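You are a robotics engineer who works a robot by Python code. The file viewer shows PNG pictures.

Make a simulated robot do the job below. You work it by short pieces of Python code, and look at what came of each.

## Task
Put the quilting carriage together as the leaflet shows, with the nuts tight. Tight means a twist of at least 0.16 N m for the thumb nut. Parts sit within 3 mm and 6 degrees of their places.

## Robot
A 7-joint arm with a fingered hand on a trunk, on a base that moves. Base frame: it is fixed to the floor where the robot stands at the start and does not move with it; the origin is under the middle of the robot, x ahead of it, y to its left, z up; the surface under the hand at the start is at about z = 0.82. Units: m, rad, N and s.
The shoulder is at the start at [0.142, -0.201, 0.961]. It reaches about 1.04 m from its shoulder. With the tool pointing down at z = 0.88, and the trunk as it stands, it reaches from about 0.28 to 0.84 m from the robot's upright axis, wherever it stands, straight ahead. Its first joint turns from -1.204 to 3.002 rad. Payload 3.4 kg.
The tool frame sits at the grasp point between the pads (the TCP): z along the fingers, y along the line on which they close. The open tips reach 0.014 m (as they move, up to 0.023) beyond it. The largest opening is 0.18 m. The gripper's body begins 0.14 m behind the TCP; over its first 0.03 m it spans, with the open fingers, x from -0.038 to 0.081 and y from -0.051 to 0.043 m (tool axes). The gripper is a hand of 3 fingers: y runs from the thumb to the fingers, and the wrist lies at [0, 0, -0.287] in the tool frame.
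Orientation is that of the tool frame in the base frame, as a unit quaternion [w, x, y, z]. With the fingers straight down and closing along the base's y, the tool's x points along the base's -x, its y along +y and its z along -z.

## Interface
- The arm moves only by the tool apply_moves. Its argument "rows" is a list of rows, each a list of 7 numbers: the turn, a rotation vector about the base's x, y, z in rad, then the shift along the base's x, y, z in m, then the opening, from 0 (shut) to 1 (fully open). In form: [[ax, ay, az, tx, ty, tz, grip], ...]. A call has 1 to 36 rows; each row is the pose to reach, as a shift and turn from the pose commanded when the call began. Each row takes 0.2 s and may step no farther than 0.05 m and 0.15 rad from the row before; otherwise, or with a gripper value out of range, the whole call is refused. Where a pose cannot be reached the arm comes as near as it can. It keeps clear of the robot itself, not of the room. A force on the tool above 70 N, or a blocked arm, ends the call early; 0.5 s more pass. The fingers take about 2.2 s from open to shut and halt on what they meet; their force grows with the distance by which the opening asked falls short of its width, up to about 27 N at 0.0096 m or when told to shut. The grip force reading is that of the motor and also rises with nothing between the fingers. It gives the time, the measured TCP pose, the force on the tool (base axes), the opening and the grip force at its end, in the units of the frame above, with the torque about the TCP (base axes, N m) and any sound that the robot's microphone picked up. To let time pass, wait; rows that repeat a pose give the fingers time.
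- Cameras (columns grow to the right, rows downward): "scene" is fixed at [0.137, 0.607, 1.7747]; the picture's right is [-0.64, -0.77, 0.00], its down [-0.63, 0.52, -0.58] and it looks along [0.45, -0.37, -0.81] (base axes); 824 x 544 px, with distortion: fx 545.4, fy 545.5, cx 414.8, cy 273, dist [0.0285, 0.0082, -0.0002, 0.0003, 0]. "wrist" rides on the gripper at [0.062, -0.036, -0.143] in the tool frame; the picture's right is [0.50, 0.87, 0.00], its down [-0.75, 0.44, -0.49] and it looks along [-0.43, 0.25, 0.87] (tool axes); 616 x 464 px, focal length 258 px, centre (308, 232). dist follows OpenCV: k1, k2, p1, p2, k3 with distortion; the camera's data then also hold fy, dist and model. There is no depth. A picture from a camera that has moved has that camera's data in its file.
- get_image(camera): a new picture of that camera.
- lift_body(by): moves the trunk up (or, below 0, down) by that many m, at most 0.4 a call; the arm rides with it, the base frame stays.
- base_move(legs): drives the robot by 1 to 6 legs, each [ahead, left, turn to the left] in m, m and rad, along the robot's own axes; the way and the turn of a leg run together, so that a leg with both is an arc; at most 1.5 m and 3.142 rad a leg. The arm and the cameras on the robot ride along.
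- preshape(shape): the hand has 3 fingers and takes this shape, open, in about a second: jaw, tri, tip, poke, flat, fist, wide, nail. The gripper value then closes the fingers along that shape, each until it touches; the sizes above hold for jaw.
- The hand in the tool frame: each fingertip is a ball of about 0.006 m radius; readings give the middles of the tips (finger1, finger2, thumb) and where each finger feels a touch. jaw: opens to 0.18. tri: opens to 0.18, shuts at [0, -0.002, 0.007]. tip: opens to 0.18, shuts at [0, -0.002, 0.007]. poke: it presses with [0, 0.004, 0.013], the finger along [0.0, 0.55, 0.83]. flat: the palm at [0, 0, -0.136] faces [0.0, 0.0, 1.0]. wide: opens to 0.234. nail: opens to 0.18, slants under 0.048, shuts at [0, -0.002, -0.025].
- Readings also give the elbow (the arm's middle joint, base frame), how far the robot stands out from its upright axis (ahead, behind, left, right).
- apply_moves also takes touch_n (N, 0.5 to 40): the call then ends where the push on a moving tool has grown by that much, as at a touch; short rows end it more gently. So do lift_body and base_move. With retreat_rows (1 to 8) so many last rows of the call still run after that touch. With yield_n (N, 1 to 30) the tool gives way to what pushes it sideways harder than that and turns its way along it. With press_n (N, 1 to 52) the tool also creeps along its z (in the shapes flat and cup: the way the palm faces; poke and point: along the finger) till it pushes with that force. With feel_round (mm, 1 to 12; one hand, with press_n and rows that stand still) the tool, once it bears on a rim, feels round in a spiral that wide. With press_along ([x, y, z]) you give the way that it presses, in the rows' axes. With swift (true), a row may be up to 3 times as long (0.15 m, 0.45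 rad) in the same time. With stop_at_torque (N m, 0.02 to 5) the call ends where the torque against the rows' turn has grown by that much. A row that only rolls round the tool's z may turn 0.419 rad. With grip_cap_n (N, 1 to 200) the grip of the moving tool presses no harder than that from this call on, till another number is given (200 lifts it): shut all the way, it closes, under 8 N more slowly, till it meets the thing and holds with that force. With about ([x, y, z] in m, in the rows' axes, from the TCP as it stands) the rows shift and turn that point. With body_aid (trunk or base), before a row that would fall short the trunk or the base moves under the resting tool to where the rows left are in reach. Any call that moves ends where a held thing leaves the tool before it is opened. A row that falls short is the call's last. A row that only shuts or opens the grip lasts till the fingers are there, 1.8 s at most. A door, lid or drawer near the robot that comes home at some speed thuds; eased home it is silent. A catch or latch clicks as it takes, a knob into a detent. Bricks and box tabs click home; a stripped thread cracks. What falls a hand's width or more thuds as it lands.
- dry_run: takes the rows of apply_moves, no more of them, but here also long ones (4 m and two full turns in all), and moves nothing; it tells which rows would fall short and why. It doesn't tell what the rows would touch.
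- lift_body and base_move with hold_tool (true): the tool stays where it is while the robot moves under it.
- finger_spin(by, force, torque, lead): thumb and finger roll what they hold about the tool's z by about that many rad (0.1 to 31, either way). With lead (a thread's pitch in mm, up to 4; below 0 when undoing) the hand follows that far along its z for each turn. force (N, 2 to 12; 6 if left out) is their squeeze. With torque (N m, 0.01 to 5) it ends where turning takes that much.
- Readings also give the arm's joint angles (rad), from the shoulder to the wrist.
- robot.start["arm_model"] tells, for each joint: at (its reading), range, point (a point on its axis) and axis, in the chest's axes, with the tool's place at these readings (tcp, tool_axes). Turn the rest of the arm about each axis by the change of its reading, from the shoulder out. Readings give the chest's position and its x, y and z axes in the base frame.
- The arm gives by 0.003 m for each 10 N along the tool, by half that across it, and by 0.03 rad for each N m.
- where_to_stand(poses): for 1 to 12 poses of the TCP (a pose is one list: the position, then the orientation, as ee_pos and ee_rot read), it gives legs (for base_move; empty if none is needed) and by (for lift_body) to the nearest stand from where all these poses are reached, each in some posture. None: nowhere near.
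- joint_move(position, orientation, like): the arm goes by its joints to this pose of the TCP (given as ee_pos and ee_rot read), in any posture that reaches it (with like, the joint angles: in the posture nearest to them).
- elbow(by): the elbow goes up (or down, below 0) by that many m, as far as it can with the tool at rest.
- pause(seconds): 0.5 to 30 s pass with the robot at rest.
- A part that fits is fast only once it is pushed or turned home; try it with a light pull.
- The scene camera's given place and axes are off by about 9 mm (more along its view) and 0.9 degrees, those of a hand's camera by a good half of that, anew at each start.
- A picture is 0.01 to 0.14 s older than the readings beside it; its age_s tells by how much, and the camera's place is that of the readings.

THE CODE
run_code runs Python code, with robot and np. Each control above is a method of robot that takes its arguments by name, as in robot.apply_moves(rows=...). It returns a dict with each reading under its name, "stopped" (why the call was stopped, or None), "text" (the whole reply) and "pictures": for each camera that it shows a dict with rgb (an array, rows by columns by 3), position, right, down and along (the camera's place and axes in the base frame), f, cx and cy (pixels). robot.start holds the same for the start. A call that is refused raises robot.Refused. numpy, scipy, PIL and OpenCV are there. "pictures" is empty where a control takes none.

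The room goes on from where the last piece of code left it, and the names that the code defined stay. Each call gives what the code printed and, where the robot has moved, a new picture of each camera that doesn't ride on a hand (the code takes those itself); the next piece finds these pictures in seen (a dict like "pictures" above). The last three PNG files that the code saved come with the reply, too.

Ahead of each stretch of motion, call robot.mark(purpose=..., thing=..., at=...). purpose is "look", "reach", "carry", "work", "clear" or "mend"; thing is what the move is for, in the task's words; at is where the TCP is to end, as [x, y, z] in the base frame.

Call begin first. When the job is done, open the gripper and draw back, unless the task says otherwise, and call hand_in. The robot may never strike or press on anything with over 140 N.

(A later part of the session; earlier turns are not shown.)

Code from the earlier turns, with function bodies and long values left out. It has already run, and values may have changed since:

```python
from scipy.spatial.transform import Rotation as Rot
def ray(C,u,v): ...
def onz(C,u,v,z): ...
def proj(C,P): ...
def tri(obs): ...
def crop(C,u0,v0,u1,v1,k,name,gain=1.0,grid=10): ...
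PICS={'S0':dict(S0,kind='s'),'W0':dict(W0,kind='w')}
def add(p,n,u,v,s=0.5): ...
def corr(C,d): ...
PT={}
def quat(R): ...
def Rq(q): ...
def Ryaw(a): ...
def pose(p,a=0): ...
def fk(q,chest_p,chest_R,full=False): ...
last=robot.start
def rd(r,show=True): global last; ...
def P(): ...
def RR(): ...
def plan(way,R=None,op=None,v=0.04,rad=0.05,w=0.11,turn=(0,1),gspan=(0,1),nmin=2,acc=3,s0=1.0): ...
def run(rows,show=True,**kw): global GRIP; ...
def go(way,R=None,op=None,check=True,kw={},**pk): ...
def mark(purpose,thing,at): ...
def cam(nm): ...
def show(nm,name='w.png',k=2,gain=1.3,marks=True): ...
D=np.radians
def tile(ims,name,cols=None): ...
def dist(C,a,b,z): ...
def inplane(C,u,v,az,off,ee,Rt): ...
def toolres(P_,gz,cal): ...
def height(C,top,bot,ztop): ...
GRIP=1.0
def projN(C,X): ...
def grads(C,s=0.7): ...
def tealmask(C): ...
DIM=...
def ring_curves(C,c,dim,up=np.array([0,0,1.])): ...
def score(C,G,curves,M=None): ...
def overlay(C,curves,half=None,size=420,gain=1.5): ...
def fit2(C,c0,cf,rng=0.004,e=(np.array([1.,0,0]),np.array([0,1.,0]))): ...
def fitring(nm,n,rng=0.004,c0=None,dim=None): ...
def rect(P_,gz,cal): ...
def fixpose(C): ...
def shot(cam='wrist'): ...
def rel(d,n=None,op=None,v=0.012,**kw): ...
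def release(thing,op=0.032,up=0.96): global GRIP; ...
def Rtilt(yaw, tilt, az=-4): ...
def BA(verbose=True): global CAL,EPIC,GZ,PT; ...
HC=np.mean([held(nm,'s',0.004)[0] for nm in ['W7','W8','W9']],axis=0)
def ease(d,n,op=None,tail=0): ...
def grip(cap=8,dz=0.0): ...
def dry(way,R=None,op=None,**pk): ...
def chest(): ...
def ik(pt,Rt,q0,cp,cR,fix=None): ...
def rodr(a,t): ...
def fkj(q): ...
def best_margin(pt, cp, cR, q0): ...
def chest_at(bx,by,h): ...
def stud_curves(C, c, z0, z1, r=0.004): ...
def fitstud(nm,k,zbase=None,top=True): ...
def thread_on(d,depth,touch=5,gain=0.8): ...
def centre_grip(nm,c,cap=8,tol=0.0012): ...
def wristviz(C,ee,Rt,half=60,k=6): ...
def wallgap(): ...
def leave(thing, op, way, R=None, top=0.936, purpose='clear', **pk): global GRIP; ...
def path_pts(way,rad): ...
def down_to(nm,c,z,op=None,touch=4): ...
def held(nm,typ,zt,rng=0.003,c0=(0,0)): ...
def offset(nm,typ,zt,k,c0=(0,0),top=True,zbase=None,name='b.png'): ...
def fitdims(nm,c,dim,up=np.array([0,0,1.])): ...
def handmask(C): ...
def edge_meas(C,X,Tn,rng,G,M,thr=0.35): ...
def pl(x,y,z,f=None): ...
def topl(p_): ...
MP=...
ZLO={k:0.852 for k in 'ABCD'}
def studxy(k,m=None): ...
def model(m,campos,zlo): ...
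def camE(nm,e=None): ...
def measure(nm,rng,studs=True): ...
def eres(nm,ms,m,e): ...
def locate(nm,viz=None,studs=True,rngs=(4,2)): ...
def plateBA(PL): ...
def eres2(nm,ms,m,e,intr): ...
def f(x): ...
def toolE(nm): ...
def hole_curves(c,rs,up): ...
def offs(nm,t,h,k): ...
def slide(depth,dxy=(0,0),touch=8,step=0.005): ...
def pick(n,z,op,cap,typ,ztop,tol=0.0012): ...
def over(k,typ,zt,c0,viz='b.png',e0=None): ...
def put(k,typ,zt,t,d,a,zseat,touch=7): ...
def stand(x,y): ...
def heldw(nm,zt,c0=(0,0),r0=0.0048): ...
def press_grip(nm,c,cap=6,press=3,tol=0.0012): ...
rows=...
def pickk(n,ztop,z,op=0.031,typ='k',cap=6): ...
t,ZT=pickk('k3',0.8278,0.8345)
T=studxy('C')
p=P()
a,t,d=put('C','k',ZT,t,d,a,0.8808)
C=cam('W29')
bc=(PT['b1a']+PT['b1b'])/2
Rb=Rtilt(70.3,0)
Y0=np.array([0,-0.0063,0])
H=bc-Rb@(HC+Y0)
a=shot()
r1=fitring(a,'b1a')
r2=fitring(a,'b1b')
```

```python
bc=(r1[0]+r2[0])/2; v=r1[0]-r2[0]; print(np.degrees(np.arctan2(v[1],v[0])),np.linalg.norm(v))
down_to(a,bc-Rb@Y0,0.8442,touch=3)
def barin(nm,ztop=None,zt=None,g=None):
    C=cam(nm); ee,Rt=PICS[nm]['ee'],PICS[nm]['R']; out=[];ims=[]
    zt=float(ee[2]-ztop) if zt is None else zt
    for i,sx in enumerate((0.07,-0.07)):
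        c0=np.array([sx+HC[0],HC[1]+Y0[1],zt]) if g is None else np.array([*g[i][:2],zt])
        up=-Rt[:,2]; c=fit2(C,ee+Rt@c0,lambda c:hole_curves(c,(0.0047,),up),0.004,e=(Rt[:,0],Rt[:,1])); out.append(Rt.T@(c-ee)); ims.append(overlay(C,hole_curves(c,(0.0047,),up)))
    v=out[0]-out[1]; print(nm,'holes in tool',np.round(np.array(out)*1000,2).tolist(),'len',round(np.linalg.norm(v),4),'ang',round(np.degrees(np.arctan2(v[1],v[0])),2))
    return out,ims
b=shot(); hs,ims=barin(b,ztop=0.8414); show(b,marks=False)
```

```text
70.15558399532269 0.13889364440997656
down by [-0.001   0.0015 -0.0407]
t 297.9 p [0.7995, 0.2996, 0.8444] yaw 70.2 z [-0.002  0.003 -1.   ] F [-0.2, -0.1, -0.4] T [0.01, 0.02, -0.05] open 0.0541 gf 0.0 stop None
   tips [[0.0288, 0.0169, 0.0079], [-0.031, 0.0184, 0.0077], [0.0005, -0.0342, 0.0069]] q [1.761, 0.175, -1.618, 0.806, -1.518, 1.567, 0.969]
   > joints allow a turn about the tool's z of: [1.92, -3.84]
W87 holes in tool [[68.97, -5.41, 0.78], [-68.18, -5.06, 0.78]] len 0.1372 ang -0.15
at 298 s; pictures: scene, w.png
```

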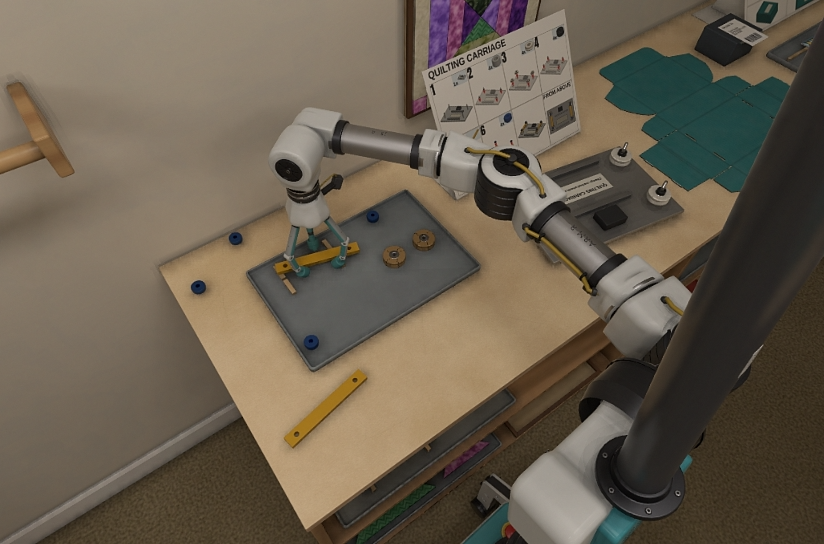

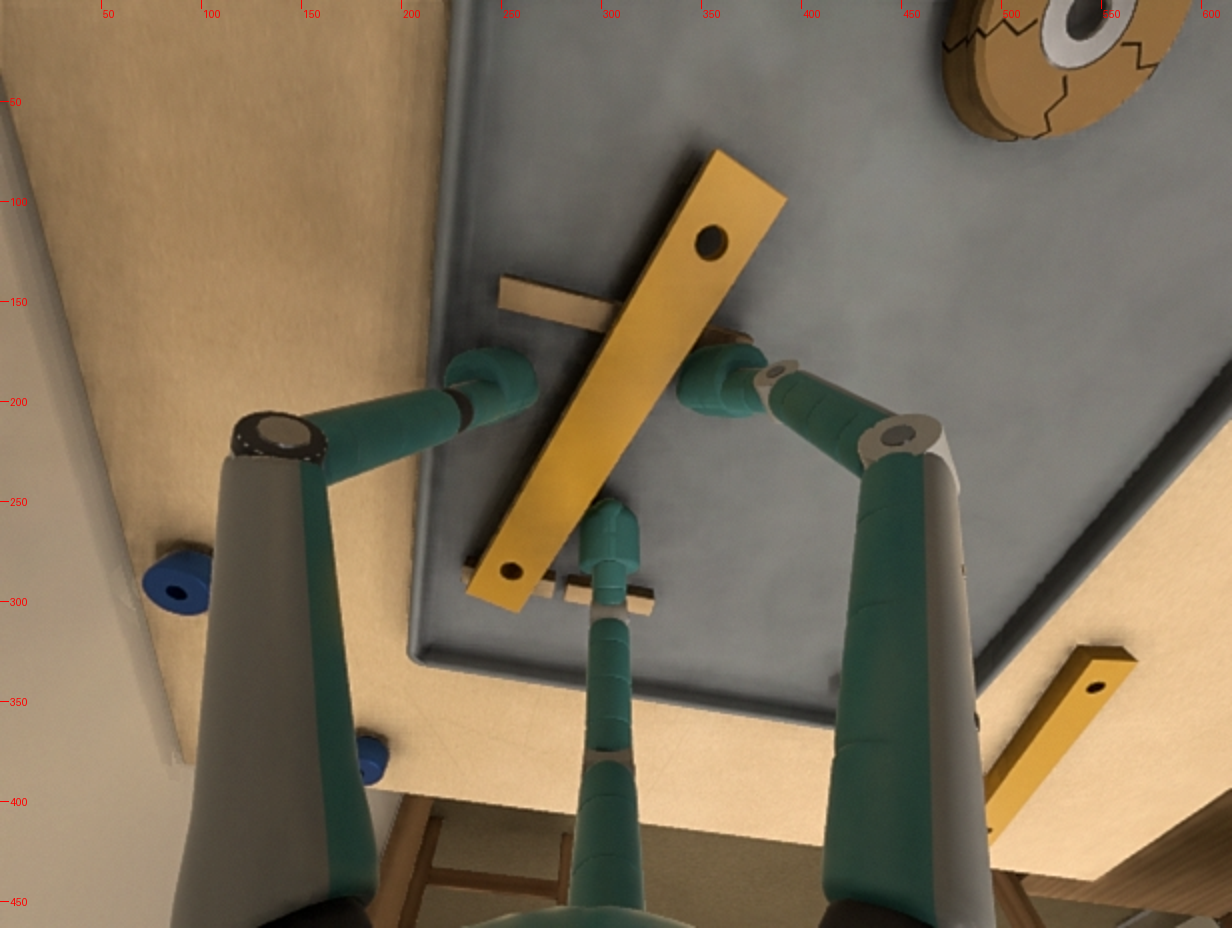

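```python
grip(12)
def barfit(nm,g):
    zt=g[0][2]
    hs,ims=barin(nm,zt=zt,g=g); C=cam(nm); ee,Rt=PICS[nm]['ee'],PICS[nm]['R']; cpos=Rt.T@(C['position']-ee)
    k=0.14/np.linalg.norm(hs[0]-hs[1]); hs=[cpos+(h-cpos)*k for h in hs]; print('  scaled',np.round(np.array(hs)*1000,2).tolist()); return hs,ims
b=shot(); hs,ims=barfit(b,[h+[0,0,0.003] for h in hs])
assert 0.02<last['opening']<0.05
mid=(hs[0]+hs[1])/2; ang=np.degrees(np.arctan2(*(hs[0]-hs[1])[1::-1]))
yawT=np.degrees(MP['th'])+ang; print('yaw target',yawT)
RT=Rtilt(yawT,0); T=(studxy('C')+studxy('D'))/2; H=T-(RT@mid)[:2]; p=P()
print('check',P()*0+np.r_[H,0]+RT@hs[0],np.r_[H,0]+RT@hs[1],studxy('D'),studxy('C'))
mark('carry','yellow bar',[*H,0.886])
way=[p+[-0.002,-0.001,0.05],[0.63,0.10,0.95],[H[0]+0.02,H[1]+0.06,0.948],[H[0],H[1],0.936]]
print(dry(way,RT,rad=[0.02,0.1],acc=4,v=0.038,turn=(0.08,0.9)))
```

```text
t 299.3 p [0.7995, 0.2994, 0.8435] yaw 70.2 z [-0.002  0.003 -1.   ] F [0.0, 0.1, 0.4] T [-0.03, 0.0, 0.02] open 0.0281 gf 0.1 stop None
   tips [[0.0171, 0.0108, 0.0068], [-0.0146, 0.01, 0.0076], [0.0002, -0.0255, 0.0078]] q [1.761, 0.176, -1.618, 0.808, -1.518, 1.566, 0.967]
   > mean force: [0.08, 0.0, 0.07]
   > touch: [-, [-0.016, 0.0046, 0.0091], [-0.0002, -0.0192, 0.0078]]
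   > joints allow a turn about the tool's z of: [1.92, -3.84]
W88 holes in tool [[68.88, -6.03, 3.78], [-72.0, -5.61, 3.78]] len 0.1409 ang -0.17
  scaled [[68.88, -6.22, 2.79], [-71.11, -5.81, 2.79]]
yaw target -14.711445098544482
check [ 0.444  -0.4046 -0.0028] [ 0.5795 -0.4397 -0.0028] [ 0.444  -0.4046] [ 0.5794 -0.4397]
(26, 'every row is in reach')
at 299 s; pictures: scene
```

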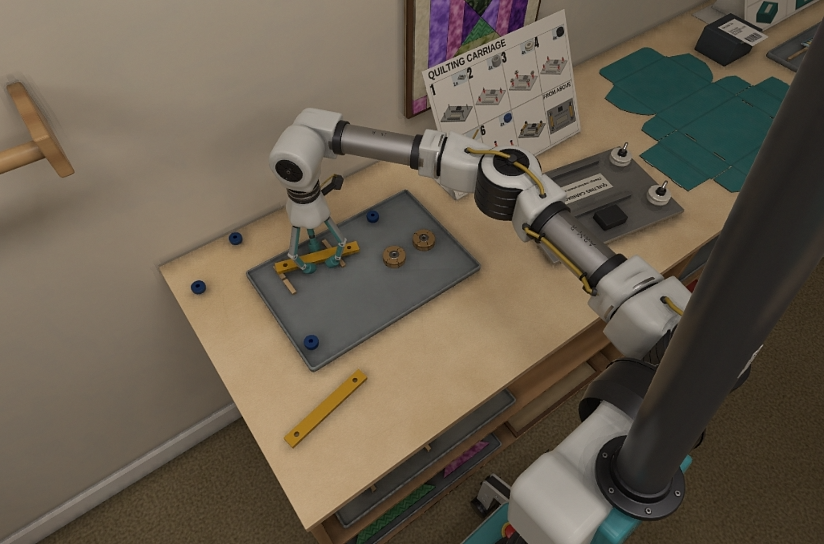

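```python
run([[0,0,0,0,0,0,0.0]],grip_cap_n=12)
b=shot(); hs,ims=barfit(b,hs); crop(PICS[b],220,90,400,310,5,'a.png',1.3)
```

```text
t 300.1 p [0.7995, 0.2995, 0.8436] yaw 70.2 z [-0.002  0.003 -1.   ] F [-0.1, 0.1, -0.2] T [0.0, -0.02, 0.0] open 0.0245 gf 4.2 stop None
   tips [[0.0165, 0.0096, 0.0079], [-0.0087, 0.0082, 0.0092], [0.0003, -0.026, 0.0079]] q [1.761, 0.176, -1.618, 0.808, -1.518, 1.566, 0.967]
   > mean force: [-0.5, 0.6, 0.68]
   > touch: [-, [-0.0086, 0.0033, 0.0095], [-0.0001, -0.021, 0.0086]]
   > joints allow a turn about the tool's z of: [1.92, -3.84]
W89 holes in tool [[69.59, -8.05, 2.79], [-70.19, -7.49, 2.79]] len 0.1398 ang -0.23
  scaled [[69.59, -8.0, 3.05], [-70.41, -7.44, 3.05]]
at 300 s; pictures: scene, a.png
```

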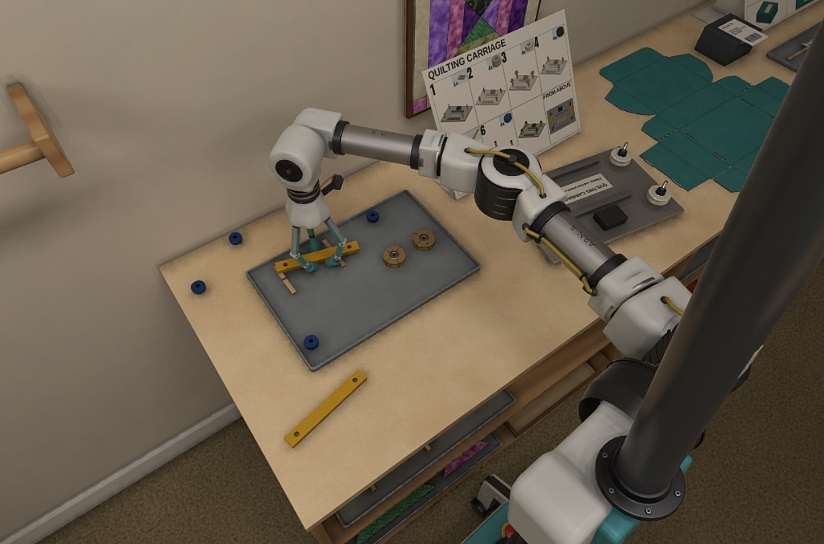

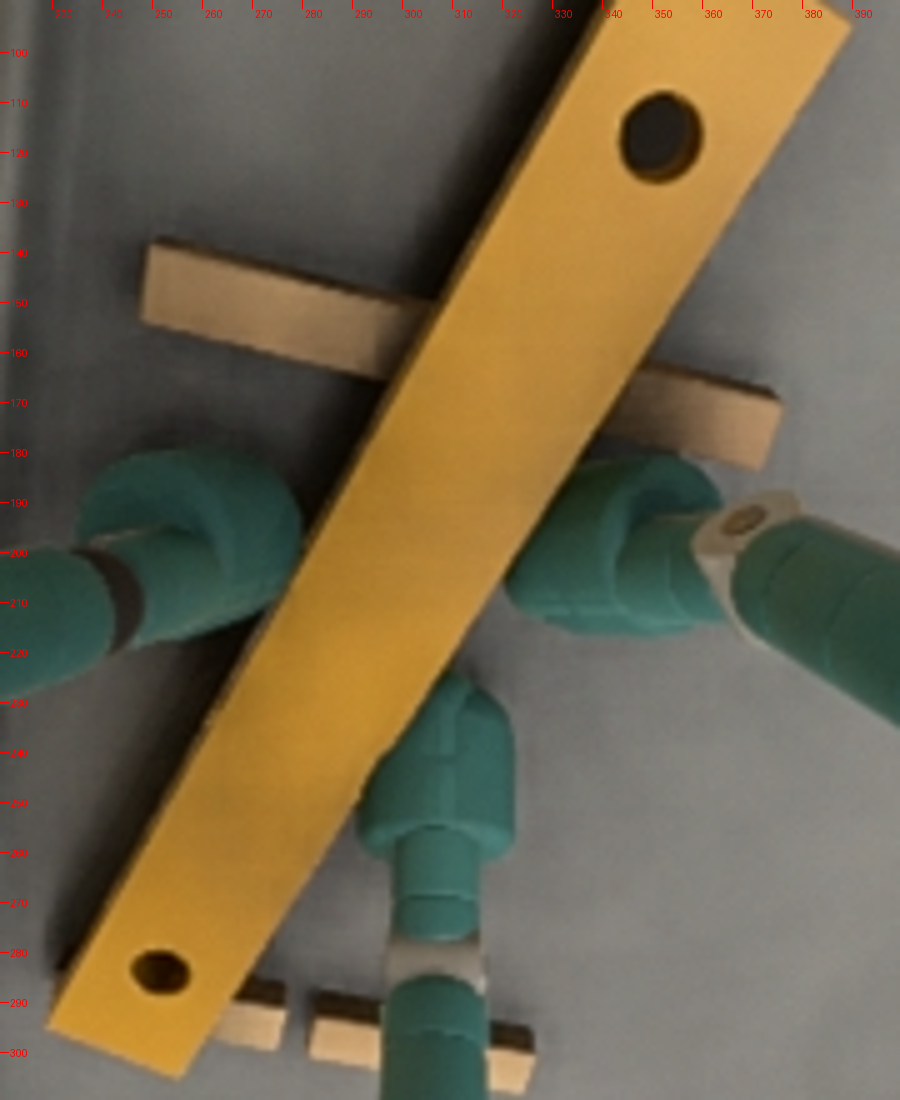

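```python
rd(robot.pause(seconds=1.0))
b=shot(); hs,ims=barfit(b,hs); crop(PICS[b],220,90,400,310,5,'a.png',1.3)
```

```text
t 301.1 p [0.7996, 0.2993, 0.843] yaw 70.2 z [-0.002  0.003 -1.   ] F [0.4, 0.6, -0.4] T [0.0, 0.03, -0.03] open 0.0234 gf 12.3 stop None
   tips [[0.0096, 0.0059, 0.0047], [-0.0001, 0.0071, 0.006], [0.0005, -0.0245, 0.0071]] q [1.761, 0.178, -1.618, 0.808, -1.518, 1.566, 0.967]
   > mean force: [-0.18, 0.21, 0.02]
   > touch: [[0.0073, 0.0032, 0.0046], [0.0, 0.0045, 0.0063], [0.0008, -0.0207, 0.0067]]
W90 holes in tool [[69.32, -12.48, 3.05], [-71.35, -11.96, 3.05]] len 0.1407 ang -0.21
  scaled [[69.33, -12.59, 2.29], [-70.67, -12.08, 2.29]]
at 301 s; pictures: scene, a.png
```

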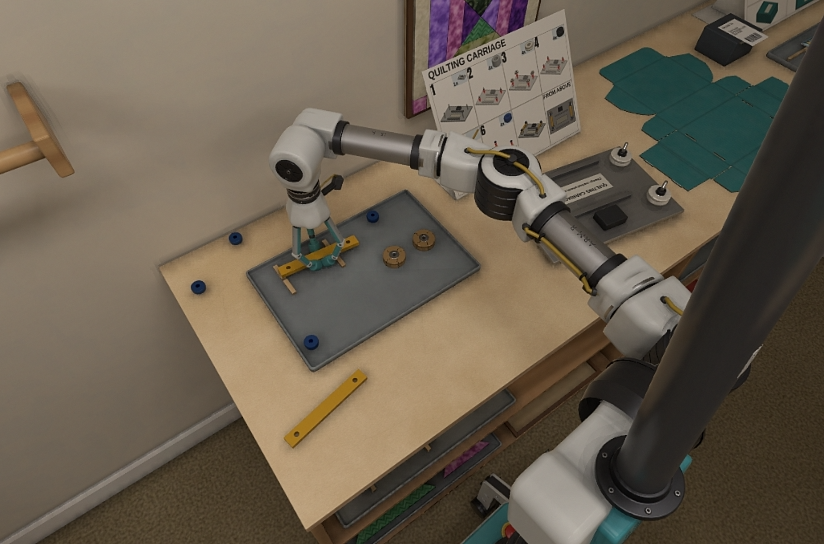

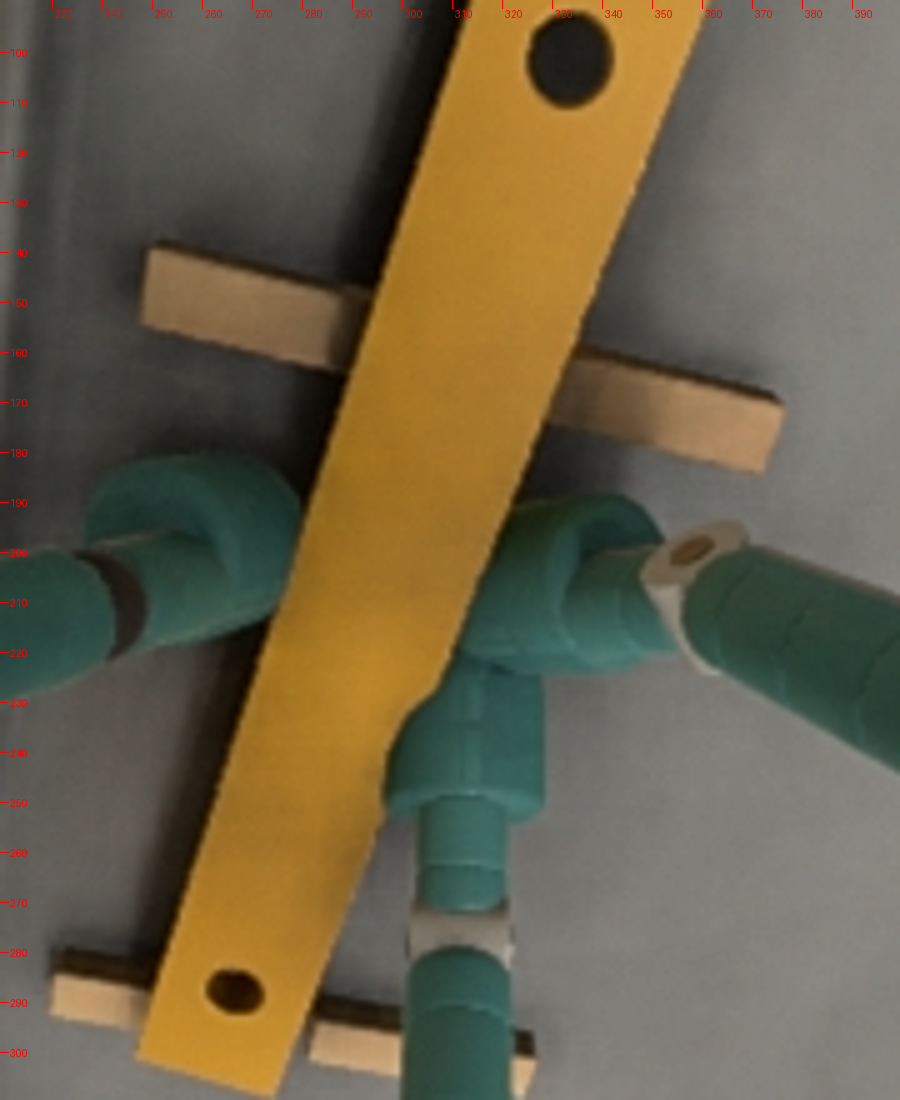

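```python
mark('mend','yellow bar',P())
run([[0,0,0,0,0,0,0.05/0.18]])
b=shot(); crop(PICS[b],220,70,410,320,5,'a.png',1.3)
```

```text
t 302.7 p [0.7996, 0.2994, 0.8435] yaw 70.2 z [-0.002  0.003 -1.   ] F [0.3, 0.2, -0.2] T [0.01, 0.01, -0.02] open 0.05 gf 0.1 stop None
   tips [[0.0274, 0.0155, 0.0064], [-0.0271, 0.0158, 0.0065], [0.0003, -0.0326, 0.0067]] q [1.761, 0.176, -1.618, 0.808, -1.518, 1.566, 0.967]
   > mean force: [-0.04, -0.11, -0.23]
   > joints allow a turn about the tool's z of: [1.92, -3.84]
at 303 s; pictures: scene, a.png
```

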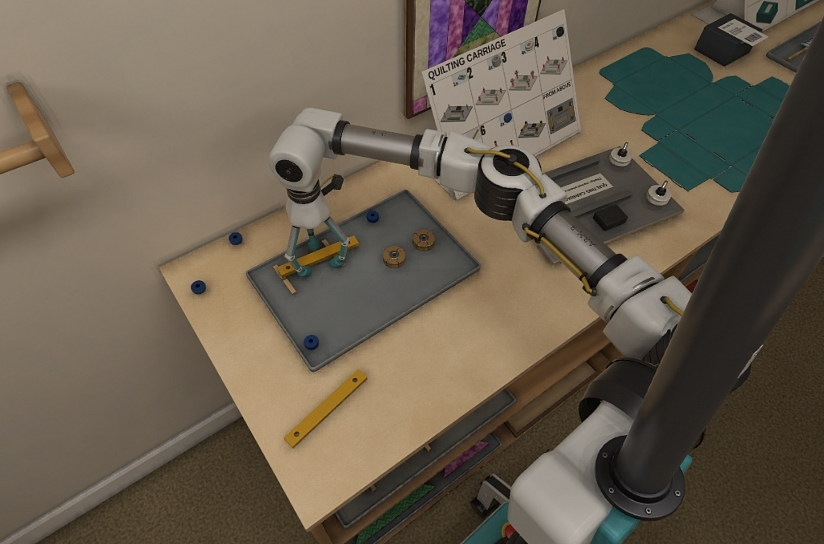

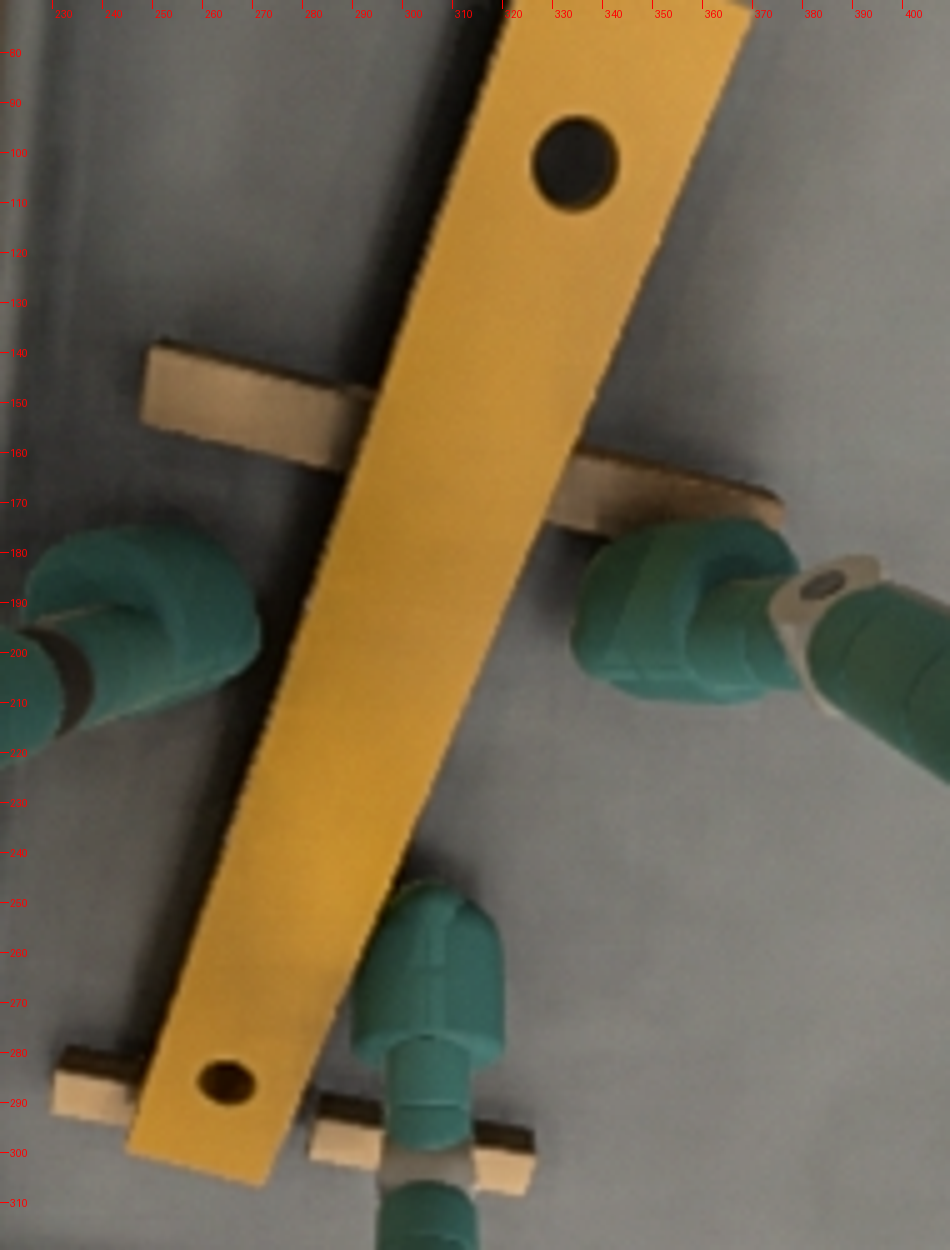

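```python
import inspect
print(P(),GRIP,Y0,MP,ZLO,DIM,HC)
nm=shot('wrist'); show(nm); ns=shot('scene'); show(ns)
```

```text
[0.7996 0.2994 0.8435] 0.2777777777777778 [ 0.     -0.0063  0.    ] {'cx': np.float64(0.5456025371795286), 'cy': np.float64(-0.29157309859663366), 'th': np.float64(-0.25382571737758597), 'sx': np.float64(0.06993934673822881), 'sy': np.float64(0.1349164359861329), 'ef': np.float64(0.11884849125351535), 'en': np.float64(-0.11843147388624849), 'el': np.float64(0.17832370579855628), 'er': np.float64(-0.1785), 'l0': np.float64(0.009943206125783336), 'l1': np.float64(0.060210926803248827), 'l2': np.float64(0.07512380558776846), 'l3': np.float64(-0.07497467727964285), 'zp': np.float64(0.8368975814588319), 'zt': np.float64(0.9023487827239426), 'rs': np.float64(0.0037577080377794473), 'rt': np.float64(0.0029485581281633874)} {'A': 0.876, 'B': 0.876, 'C': 0.876, 'D': 0.876} {'s': (0.01, 0.0048, 0.01), 'k': (0.0097, 0.0048, 0.008), 'w': (0.0243, 0.0106, 0.016), 'o': (0.0248, 0.0109, 0.016), 'n': (0.014, 0.004, 0.012), 'b': (0, 0.0046, 0)} [-0.0007  0.0008  0.007 ]
at 303 s; pictures: w.png
```

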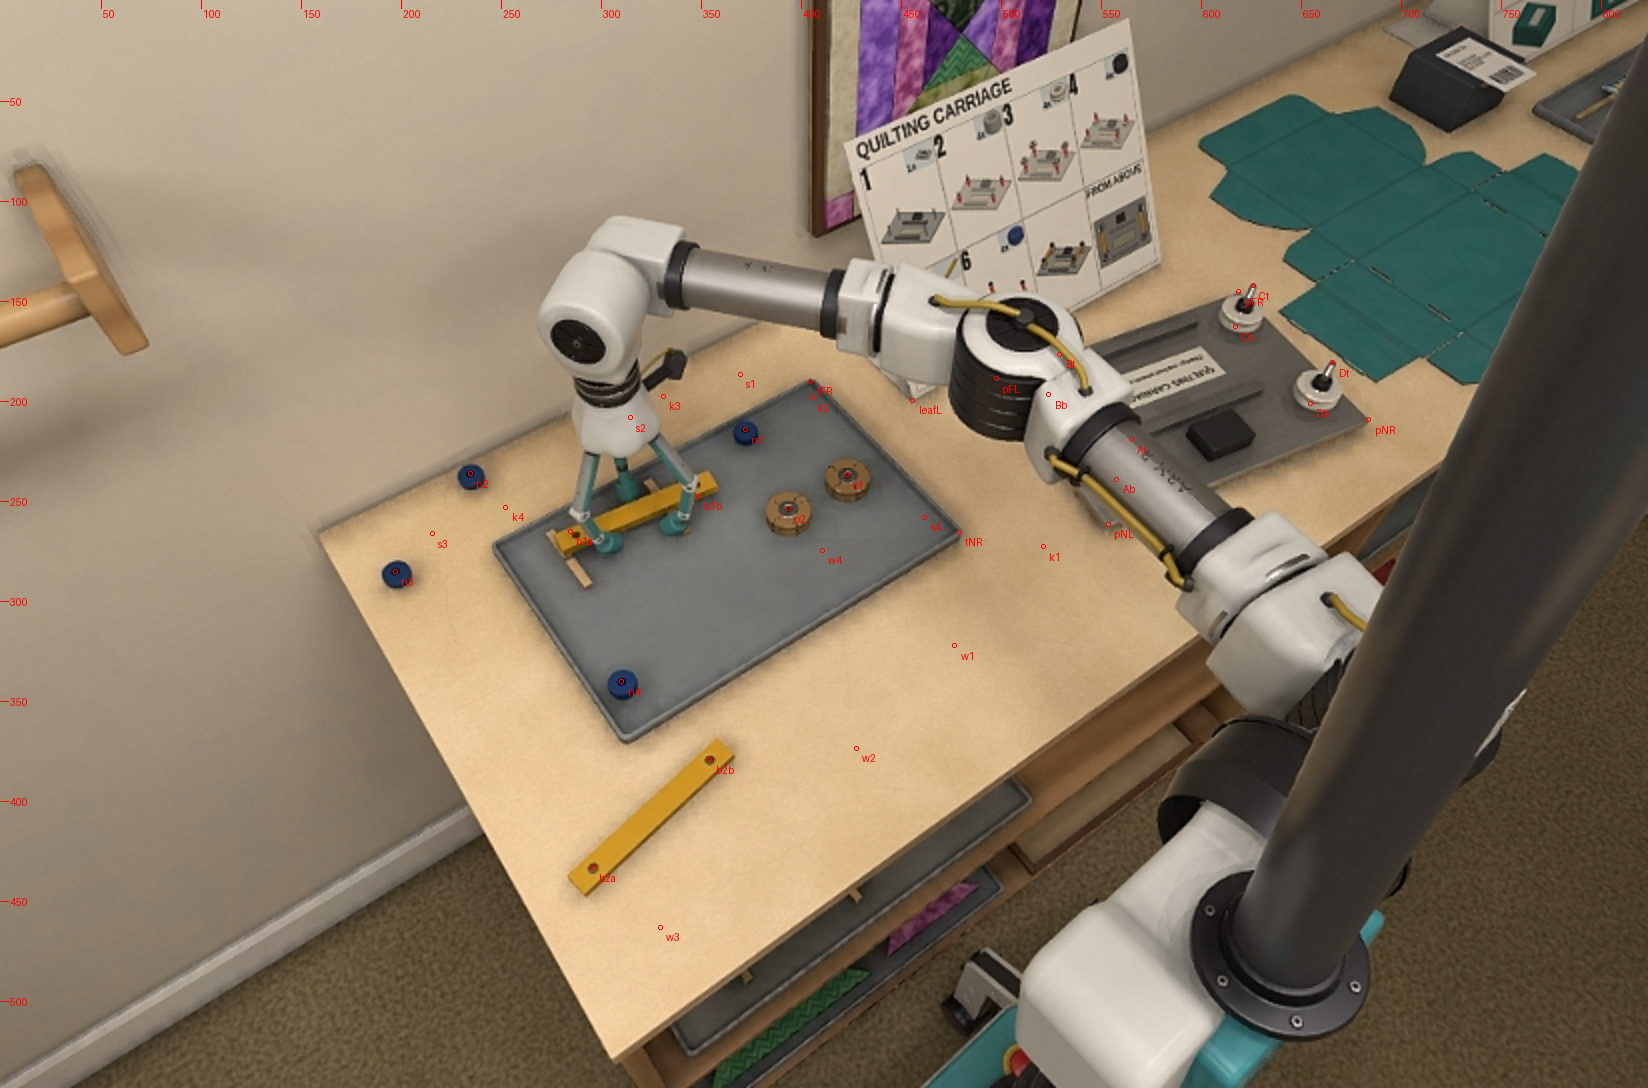

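```python
print(last['text'])
show(nm,'w.png',marks=False)
crop(PICS[ns],420,60,590,210,7,'a.png',1.1,0)
```

```text
t: 302.7
ee_pos: [0.7996, 0.2994, 0.8435]
ee_rot: [0.0, -0.575, 0.818, 0.002]
force: [0.3, 0.2, -0.2]
mean force: [-0.04, -0.11, -0.23]
wrist_torque: [0.01, 0.01, -0.02]
opening: 0.05
grip_force: 0.1
shape: tip
fingertips: [[0.0274, 0.0155, 0.0064], [-0.0271, 0.0158, 0.0065], [0.0003, -0.0326, 0.0067]]
joint angles: [1.761, 0.176, -1.618, 0.808, -1.518, 1.566, 0.967]
elbow: [0.526, 0.0644, 1.1348]
joints allow a turn about the tool's z of: [1.92, -3.84]
trunk travel left (down, up): [-0.23, 0.312]
robot x, y, heading: [0.0799, 0.3057, -0.004]
stands out: [0.806, 0.27, 0.245, 0.314]
chest position: [0.1292, 0.3031, 1.1229]
chest axes: [[0.9879, -0.0082, -0.155], [0.0087, 1.0, 0.0024], [0.155, -0.0038, 0.9879]]
at 303 s; pictures: w.png, a.png
```

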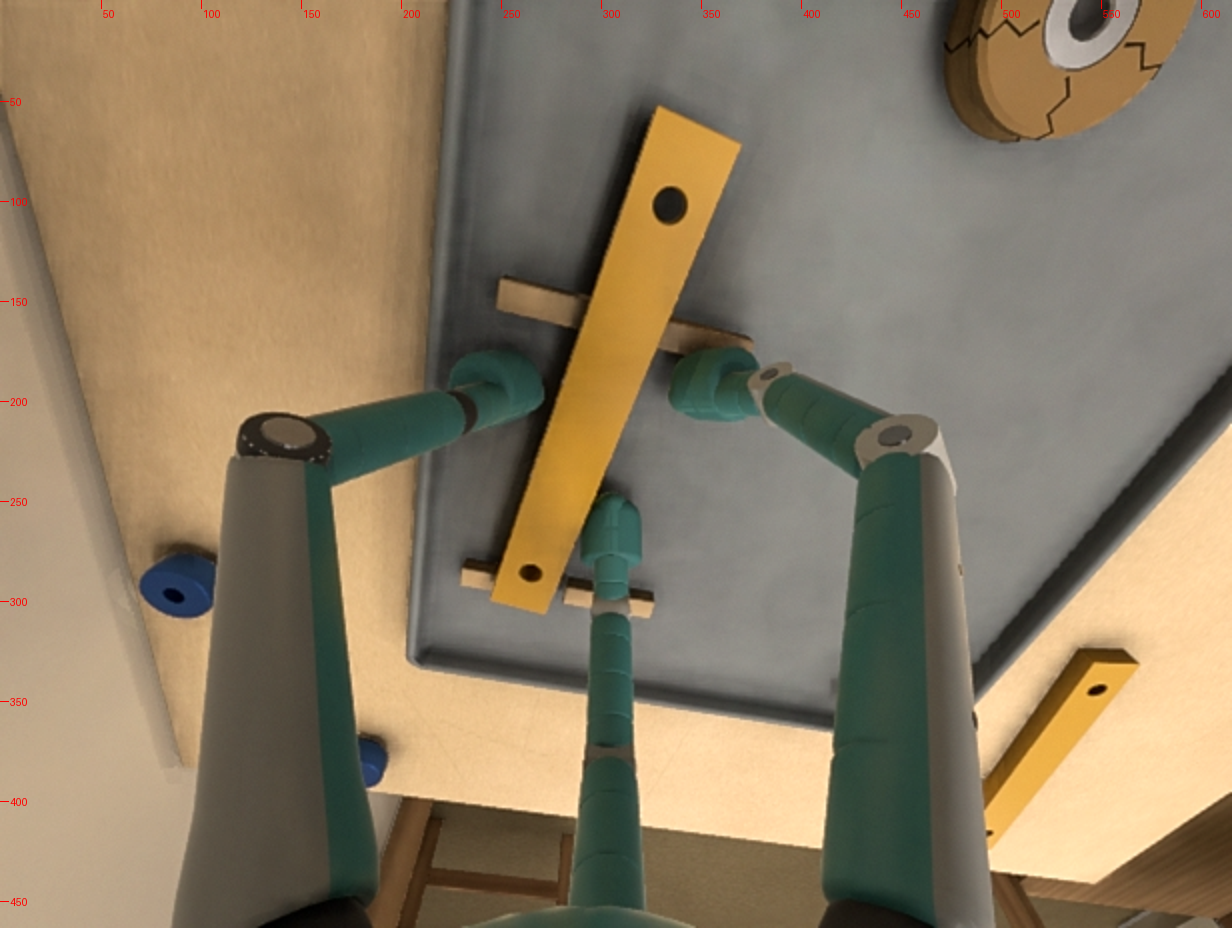

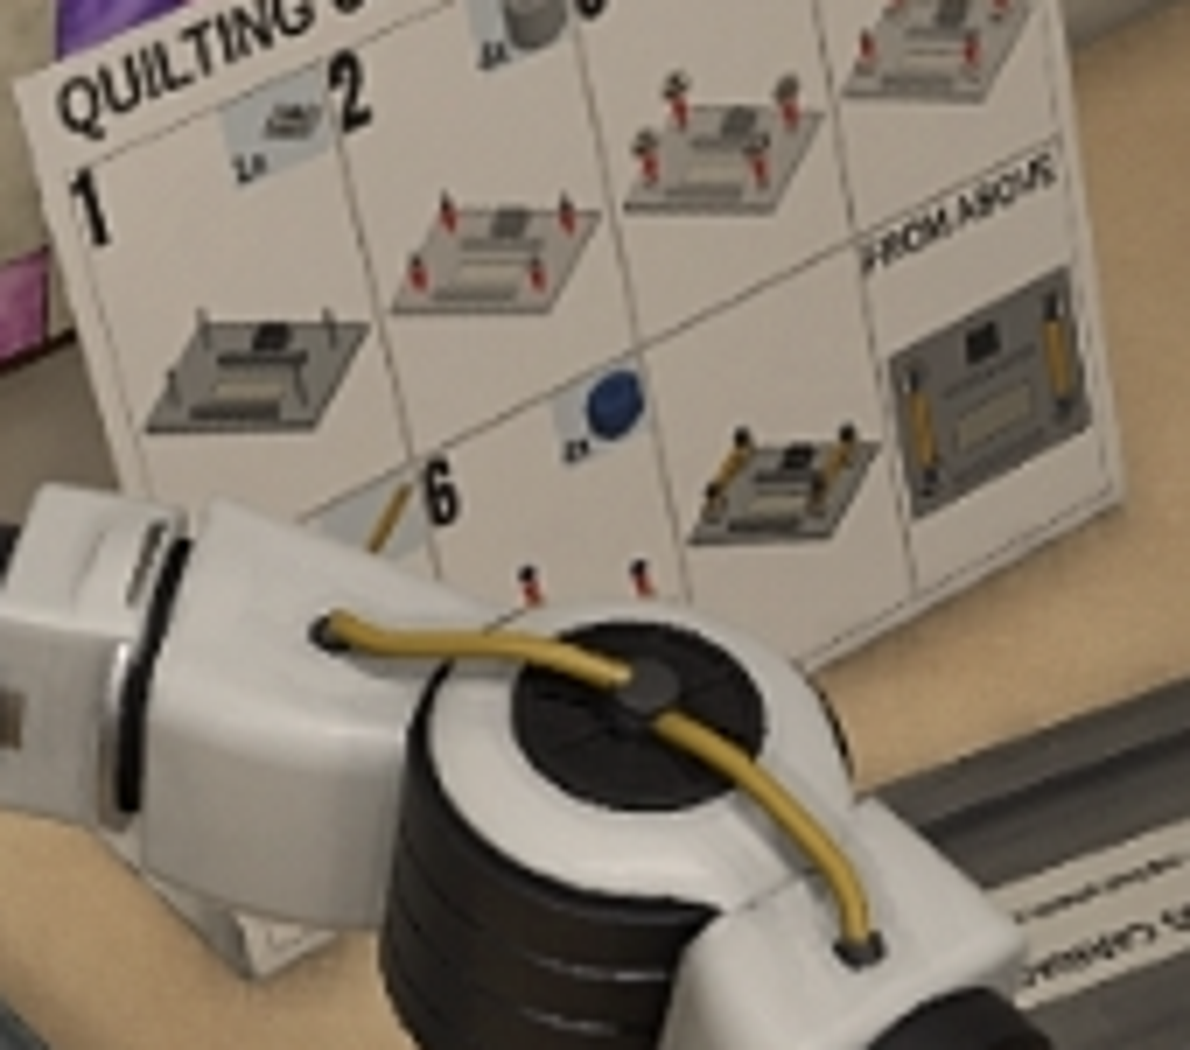

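```python
hs,ims=barin(nm,ztop=0.8414,g=[np.array([0.069,-0.020,0]),np.array([-0.069,0.006,0])])
tile(ims,'a.png')
C=PICS[nm]; W=[C['ee']+C['R']@h for h in hs]; cb=(W[0]+W[1])/2; v=W[1]-W[0]
print(W,cb,np.degrees(np.arctan2(v[1],v[0])),C['ee'],C['ee_read'],P())
hs2,_=barfit(nm,hs)
```

```text
W92 holes in tool [[71.09, -20.33, 2.73], [-66.97, 2.45, 2.73]] len 0.1399 ang -9.37
[array([0.7937, 0.2244, 0.8413]), array([0.8193, 0.3619, 0.8415])] [0.8065 0.2932 0.8414] 79.49122586088662 [0.7988 0.2981 0.8441] [0.7996 0.2994 0.8435] [0.7996 0.2994 0.8435]
W92 holes in tool [[71.09, -20.34, 2.73], [-66.97, 2.46, 2.73]] len 0.1399 ang -9.37
  scaled [[71.09, -20.33, 2.8], [-67.04, 2.47, 2.8]]
at 303 s; pictures: a.png
```

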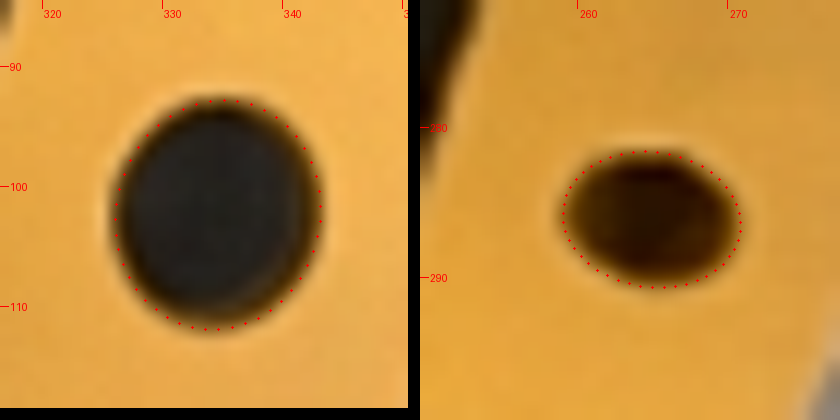

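```python
Cc=cam(nm)
for uv in [(345,178),(372,180),(347,164),(290,288),(325,297)]:
    w=onz(Cc,np.array(uv,float),0.8334); print(uv,np.round(C['R'].T@(w-C['ee'])*1000,1))
Rn=Rot.from_rotvec([0,0,D(9.37)]).as_matrix()@C['R']
d=cb-(C['ee']+Rn@np.array([HC[0],HC[1]+Y0[1],0])); d[2]=0; print(d)
blk=C['R'].T@(onz(Cc,np.array((345,178.)),0.8334)-C['ee'])
assert blk[0]>0.038
mark('mend','yellow bar',P()+d)
rows=[[0,0,D(9.37)*u,float(d[0]*u),float(d[1]*u),0,o/0.18] for u,o in [(0.4,0.048),(0.8,0.046),(1,0.043)]]
rows.append([0,0,D(9.37),float(d[0]),float(d[1]),0,0.031/0.18])
run(rows,grip_cap_n=12)
b=shot(); show(b,'w.png',marks=False)
hs,ims=barin(b,ztop=0.8414)
```

```text
Traceback (most recent call last):
  File "code95", line 3, in <module>
    w=onz(Cc,np.array(uv,float),0.8334); print(uv,np.round(C['R'].T@(w-C['ee'])*1000,1))
TypeError: onz() missing 1 required positional argument: 'z'
at 303 s; pictures: none, as the robot has not moved
```

```python
for uv in [(345,178),(372,180),(347,164),(290,288),(325,297)]:
    w=onz(Cc,*uv,0.8334); print(uv,np.round(C['R'].T@(w-C['ee'])*1000,1))
Rn=Rot.from_rotvec([0,0,D(9.37)]).as_matrix()@C['R']
d=cb-(C['ee']+Rn@np.array([HC[0],HC[1]+Y0[1],0])); d[2]=0; print(d)
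blk=C['R'].T@(onz(Cc,345,178,0.8334)-C['ee'])
assert blk[0]>0.037
mark('mend','yellow bar',P()+d)
rows=[[0,0,D(9.37)*u,float(d[0]*u),float(d[1]*u),0,o/0.18] for u,o in [(0.4,0.048),(0.8,0.046),(1,0.043)]]
rows.append([0,0,D(9.37),float(d[0]),float(d[1]),0,0.031/0.18])
run(rows,grip_cap_n=12)
b=shot(); show(b,'w.png',marks=False)
hs,ims=barin(b,ztop=0.8414)
```

```text
(345, 178) [36.9 10.7 10.7]
(372, 180) [44.7 27.1 10.7]
(347, 164) [45.2  6.6 10.7]
(290, 288) [-65.3  23.6  10.8]
(325, 297) [-59.4  54.6  10.9]
[ 0.0022 -0.0046  0.    ]
Traceback (most recent call last):
  File "code96", line 6, in <module>
    assert blk[0]>0.037
           ^^^^^^^^^^^^
AssertionError
at 303 s; pictures: none, as the robot has not moved
```

```python
d=d-Rn[:,0]*(d@Rn[:,0])*0.8; d[2]=0; print(d)
mark('mend','yellow bar',P()+d)
rows=[[0,0,D(9.37)*u,float(d[0]*u),float(d[1]*u),0,o/0.18] for u,o in [(0.4,0.047),(0.8,0.044),(1,0.040)]]
rows.append([0,0,D(9.37),float(d[0]),float(d[1]),0,0.031/0.18])
run(rows,grip_cap_n=12)
b=shot(); show(b,'w.png',marks=False)
hs,ims=barin(b,ztop=0.8414,g=[np.array([0.072,-0.0055,0]),np.array([-0.068,-0.0055,0])]); tile(ims,'a.png')
```

```text
[ 0.0028 -0.0014  0.    ]
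t 304.6 p [0.8018, 0.2963, 0.8428] yaw 79.4 z [-0.004  0.005 -1.   ] F [-0.4, -0.3, 0.8] T [0.03, -0.01, 0.01] open 0.0288 gf 3.2 stop None
   tips [[0.0112, 0.0081, 0.0056], [-0.009, 0.0078, 0.0065], [0.0009, -0.0238, 0.0072]] q [1.759, 0.173, -1.614, 0.792, -1.518, 1.569, 0.792]
   > touch: [[0.0117, 0.0036, 0.0051], [-0.0091, 0.0036, 0.0064], [-0.0004, -0.0197, 0.0074]]
   > joints allow a turn about the tool's z of: [2.094, -3.665]
W94 holes in tool [[73.16, -6.82, 2.29], [-66.95, -6.15, 2.29]] len 0.1401 ang -0.27
at 305 s; pictures: scene, w.png, a.png
```

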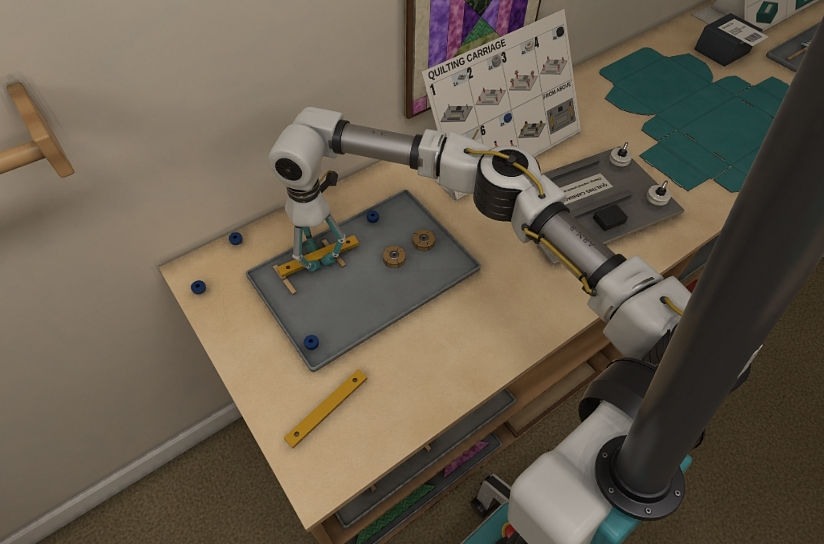

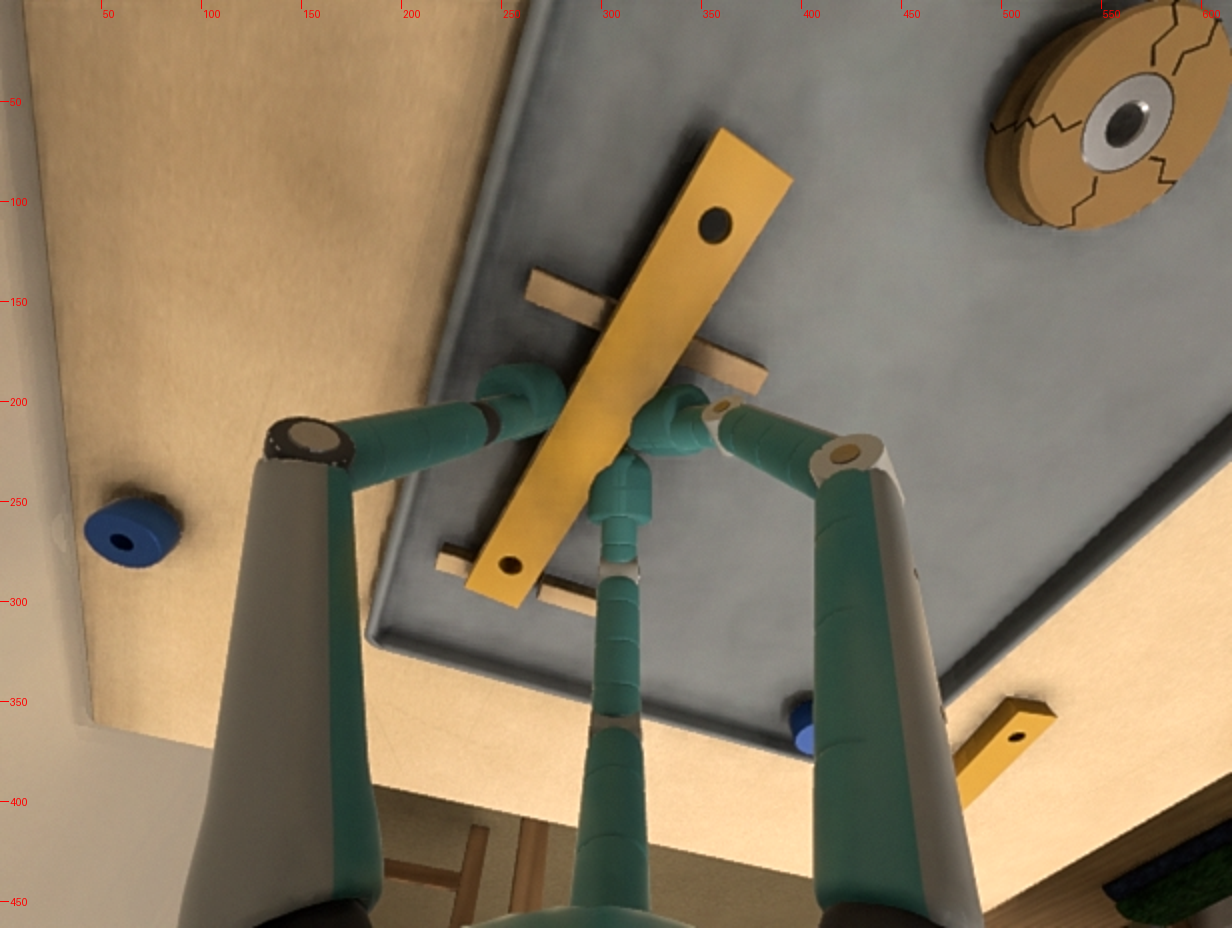

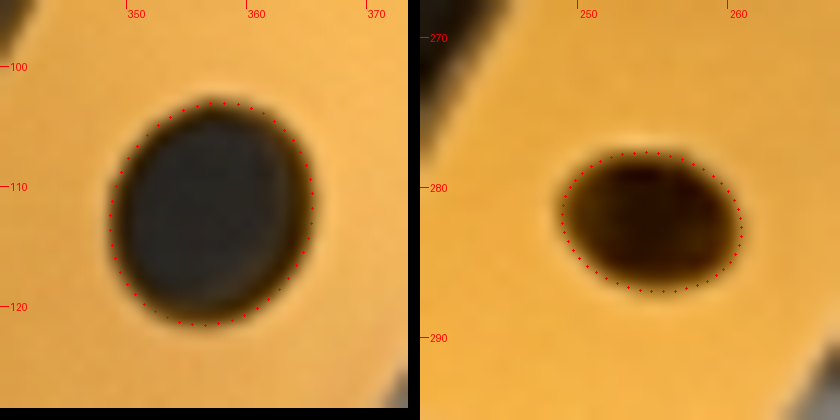

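```python
H=(studxy('C')+studxy('D'))/2
mark('carry','yellow bar',[H[0],H[1],0.936])
run([[0,0,0,0,0,z,GRIP] for z in (0.004,0.012,0.025,0.04)])
b=shot(); show(b,'w.png',marks=False)
hs,ims=barfit(b,hs); tile(ims,'a.png'); print(last['text'])
```

```text
t 306.0 p [0.8031, 0.2975, 0.8838] yaw 79.4 z [-0.005  0.006 -1.   ] F [-0.2, -0.6, -0.6] T [0.02, 0.08, 0.0] open 0.0319 gf 3.9 stop None
   tips [[0.0165, 0.0096, 0.0066], [-0.015, 0.0092, 0.0061], [0.0009, -0.0238, 0.0072]] q [1.812, 0.162, -1.599, 0.764, -1.499, 1.623, 0.778]
   > touch: [[0.0165, 0.0053, 0.0063], [-0.0149, 0.0041, 0.0059], [0.0005, -0.0187, 0.0065]]
   > joints allow a turn about the tool's z of: [2.269, -3.665]
W95 holes in tool [[72.83, -5.77, 2.29], [-68.45, -6.61, 2.29]] len 0.1413 ang 0.34
  scaled [[72.8, -6.06, 0.85], [-67.2, -6.89, 0.85]]
t: 306.0
ee_pos: [0.8031, 0.2975, 0.8838]
ee_rot: [0.0, -0.639, 0.769, 0.004]
force: [-0.2, -0.6, -0.6]
wrist_torque: [0.02, 0.08, 0.0]
opening: 0.0319
grip_force: 3.9
shape: tip
fingertips: [[0.0165, 0.0096, 0.0066], [-0.015, 0.0092, 0.0061], [0.0009, -0.0238, 0.0072]]
touch: [[0.0165, 0.0053, 0.0063], [-0.0149, 0.0041, 0.0059], [0.0005, -0.0187, 0.0065]]
joint angles: [1.812, 0.162, -1.599, 0.764, -1.499, 1.623, 0.778]
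elbow: [0.5232, 0.0724, 1.1509]
joints allow a turn about the tool's z of: [2.269, -3.665]
trunk travel left (down, up): [-0.23, 0.312]
robot x, y, heading: [0.0799, 0.3057, -0.004]
stands out: [0.811, 0.27, 0.245, 0.307]
chest position: [0.1295, 0.3031, 1.1229]
chest axes: [[0.9878, -0.0082, -0.1553], [0.0087, 1.0, 0.0024], [0.1553, -0.0037, 0.9879]]
at 306 s; pictures: scene, w.png, a.png
```

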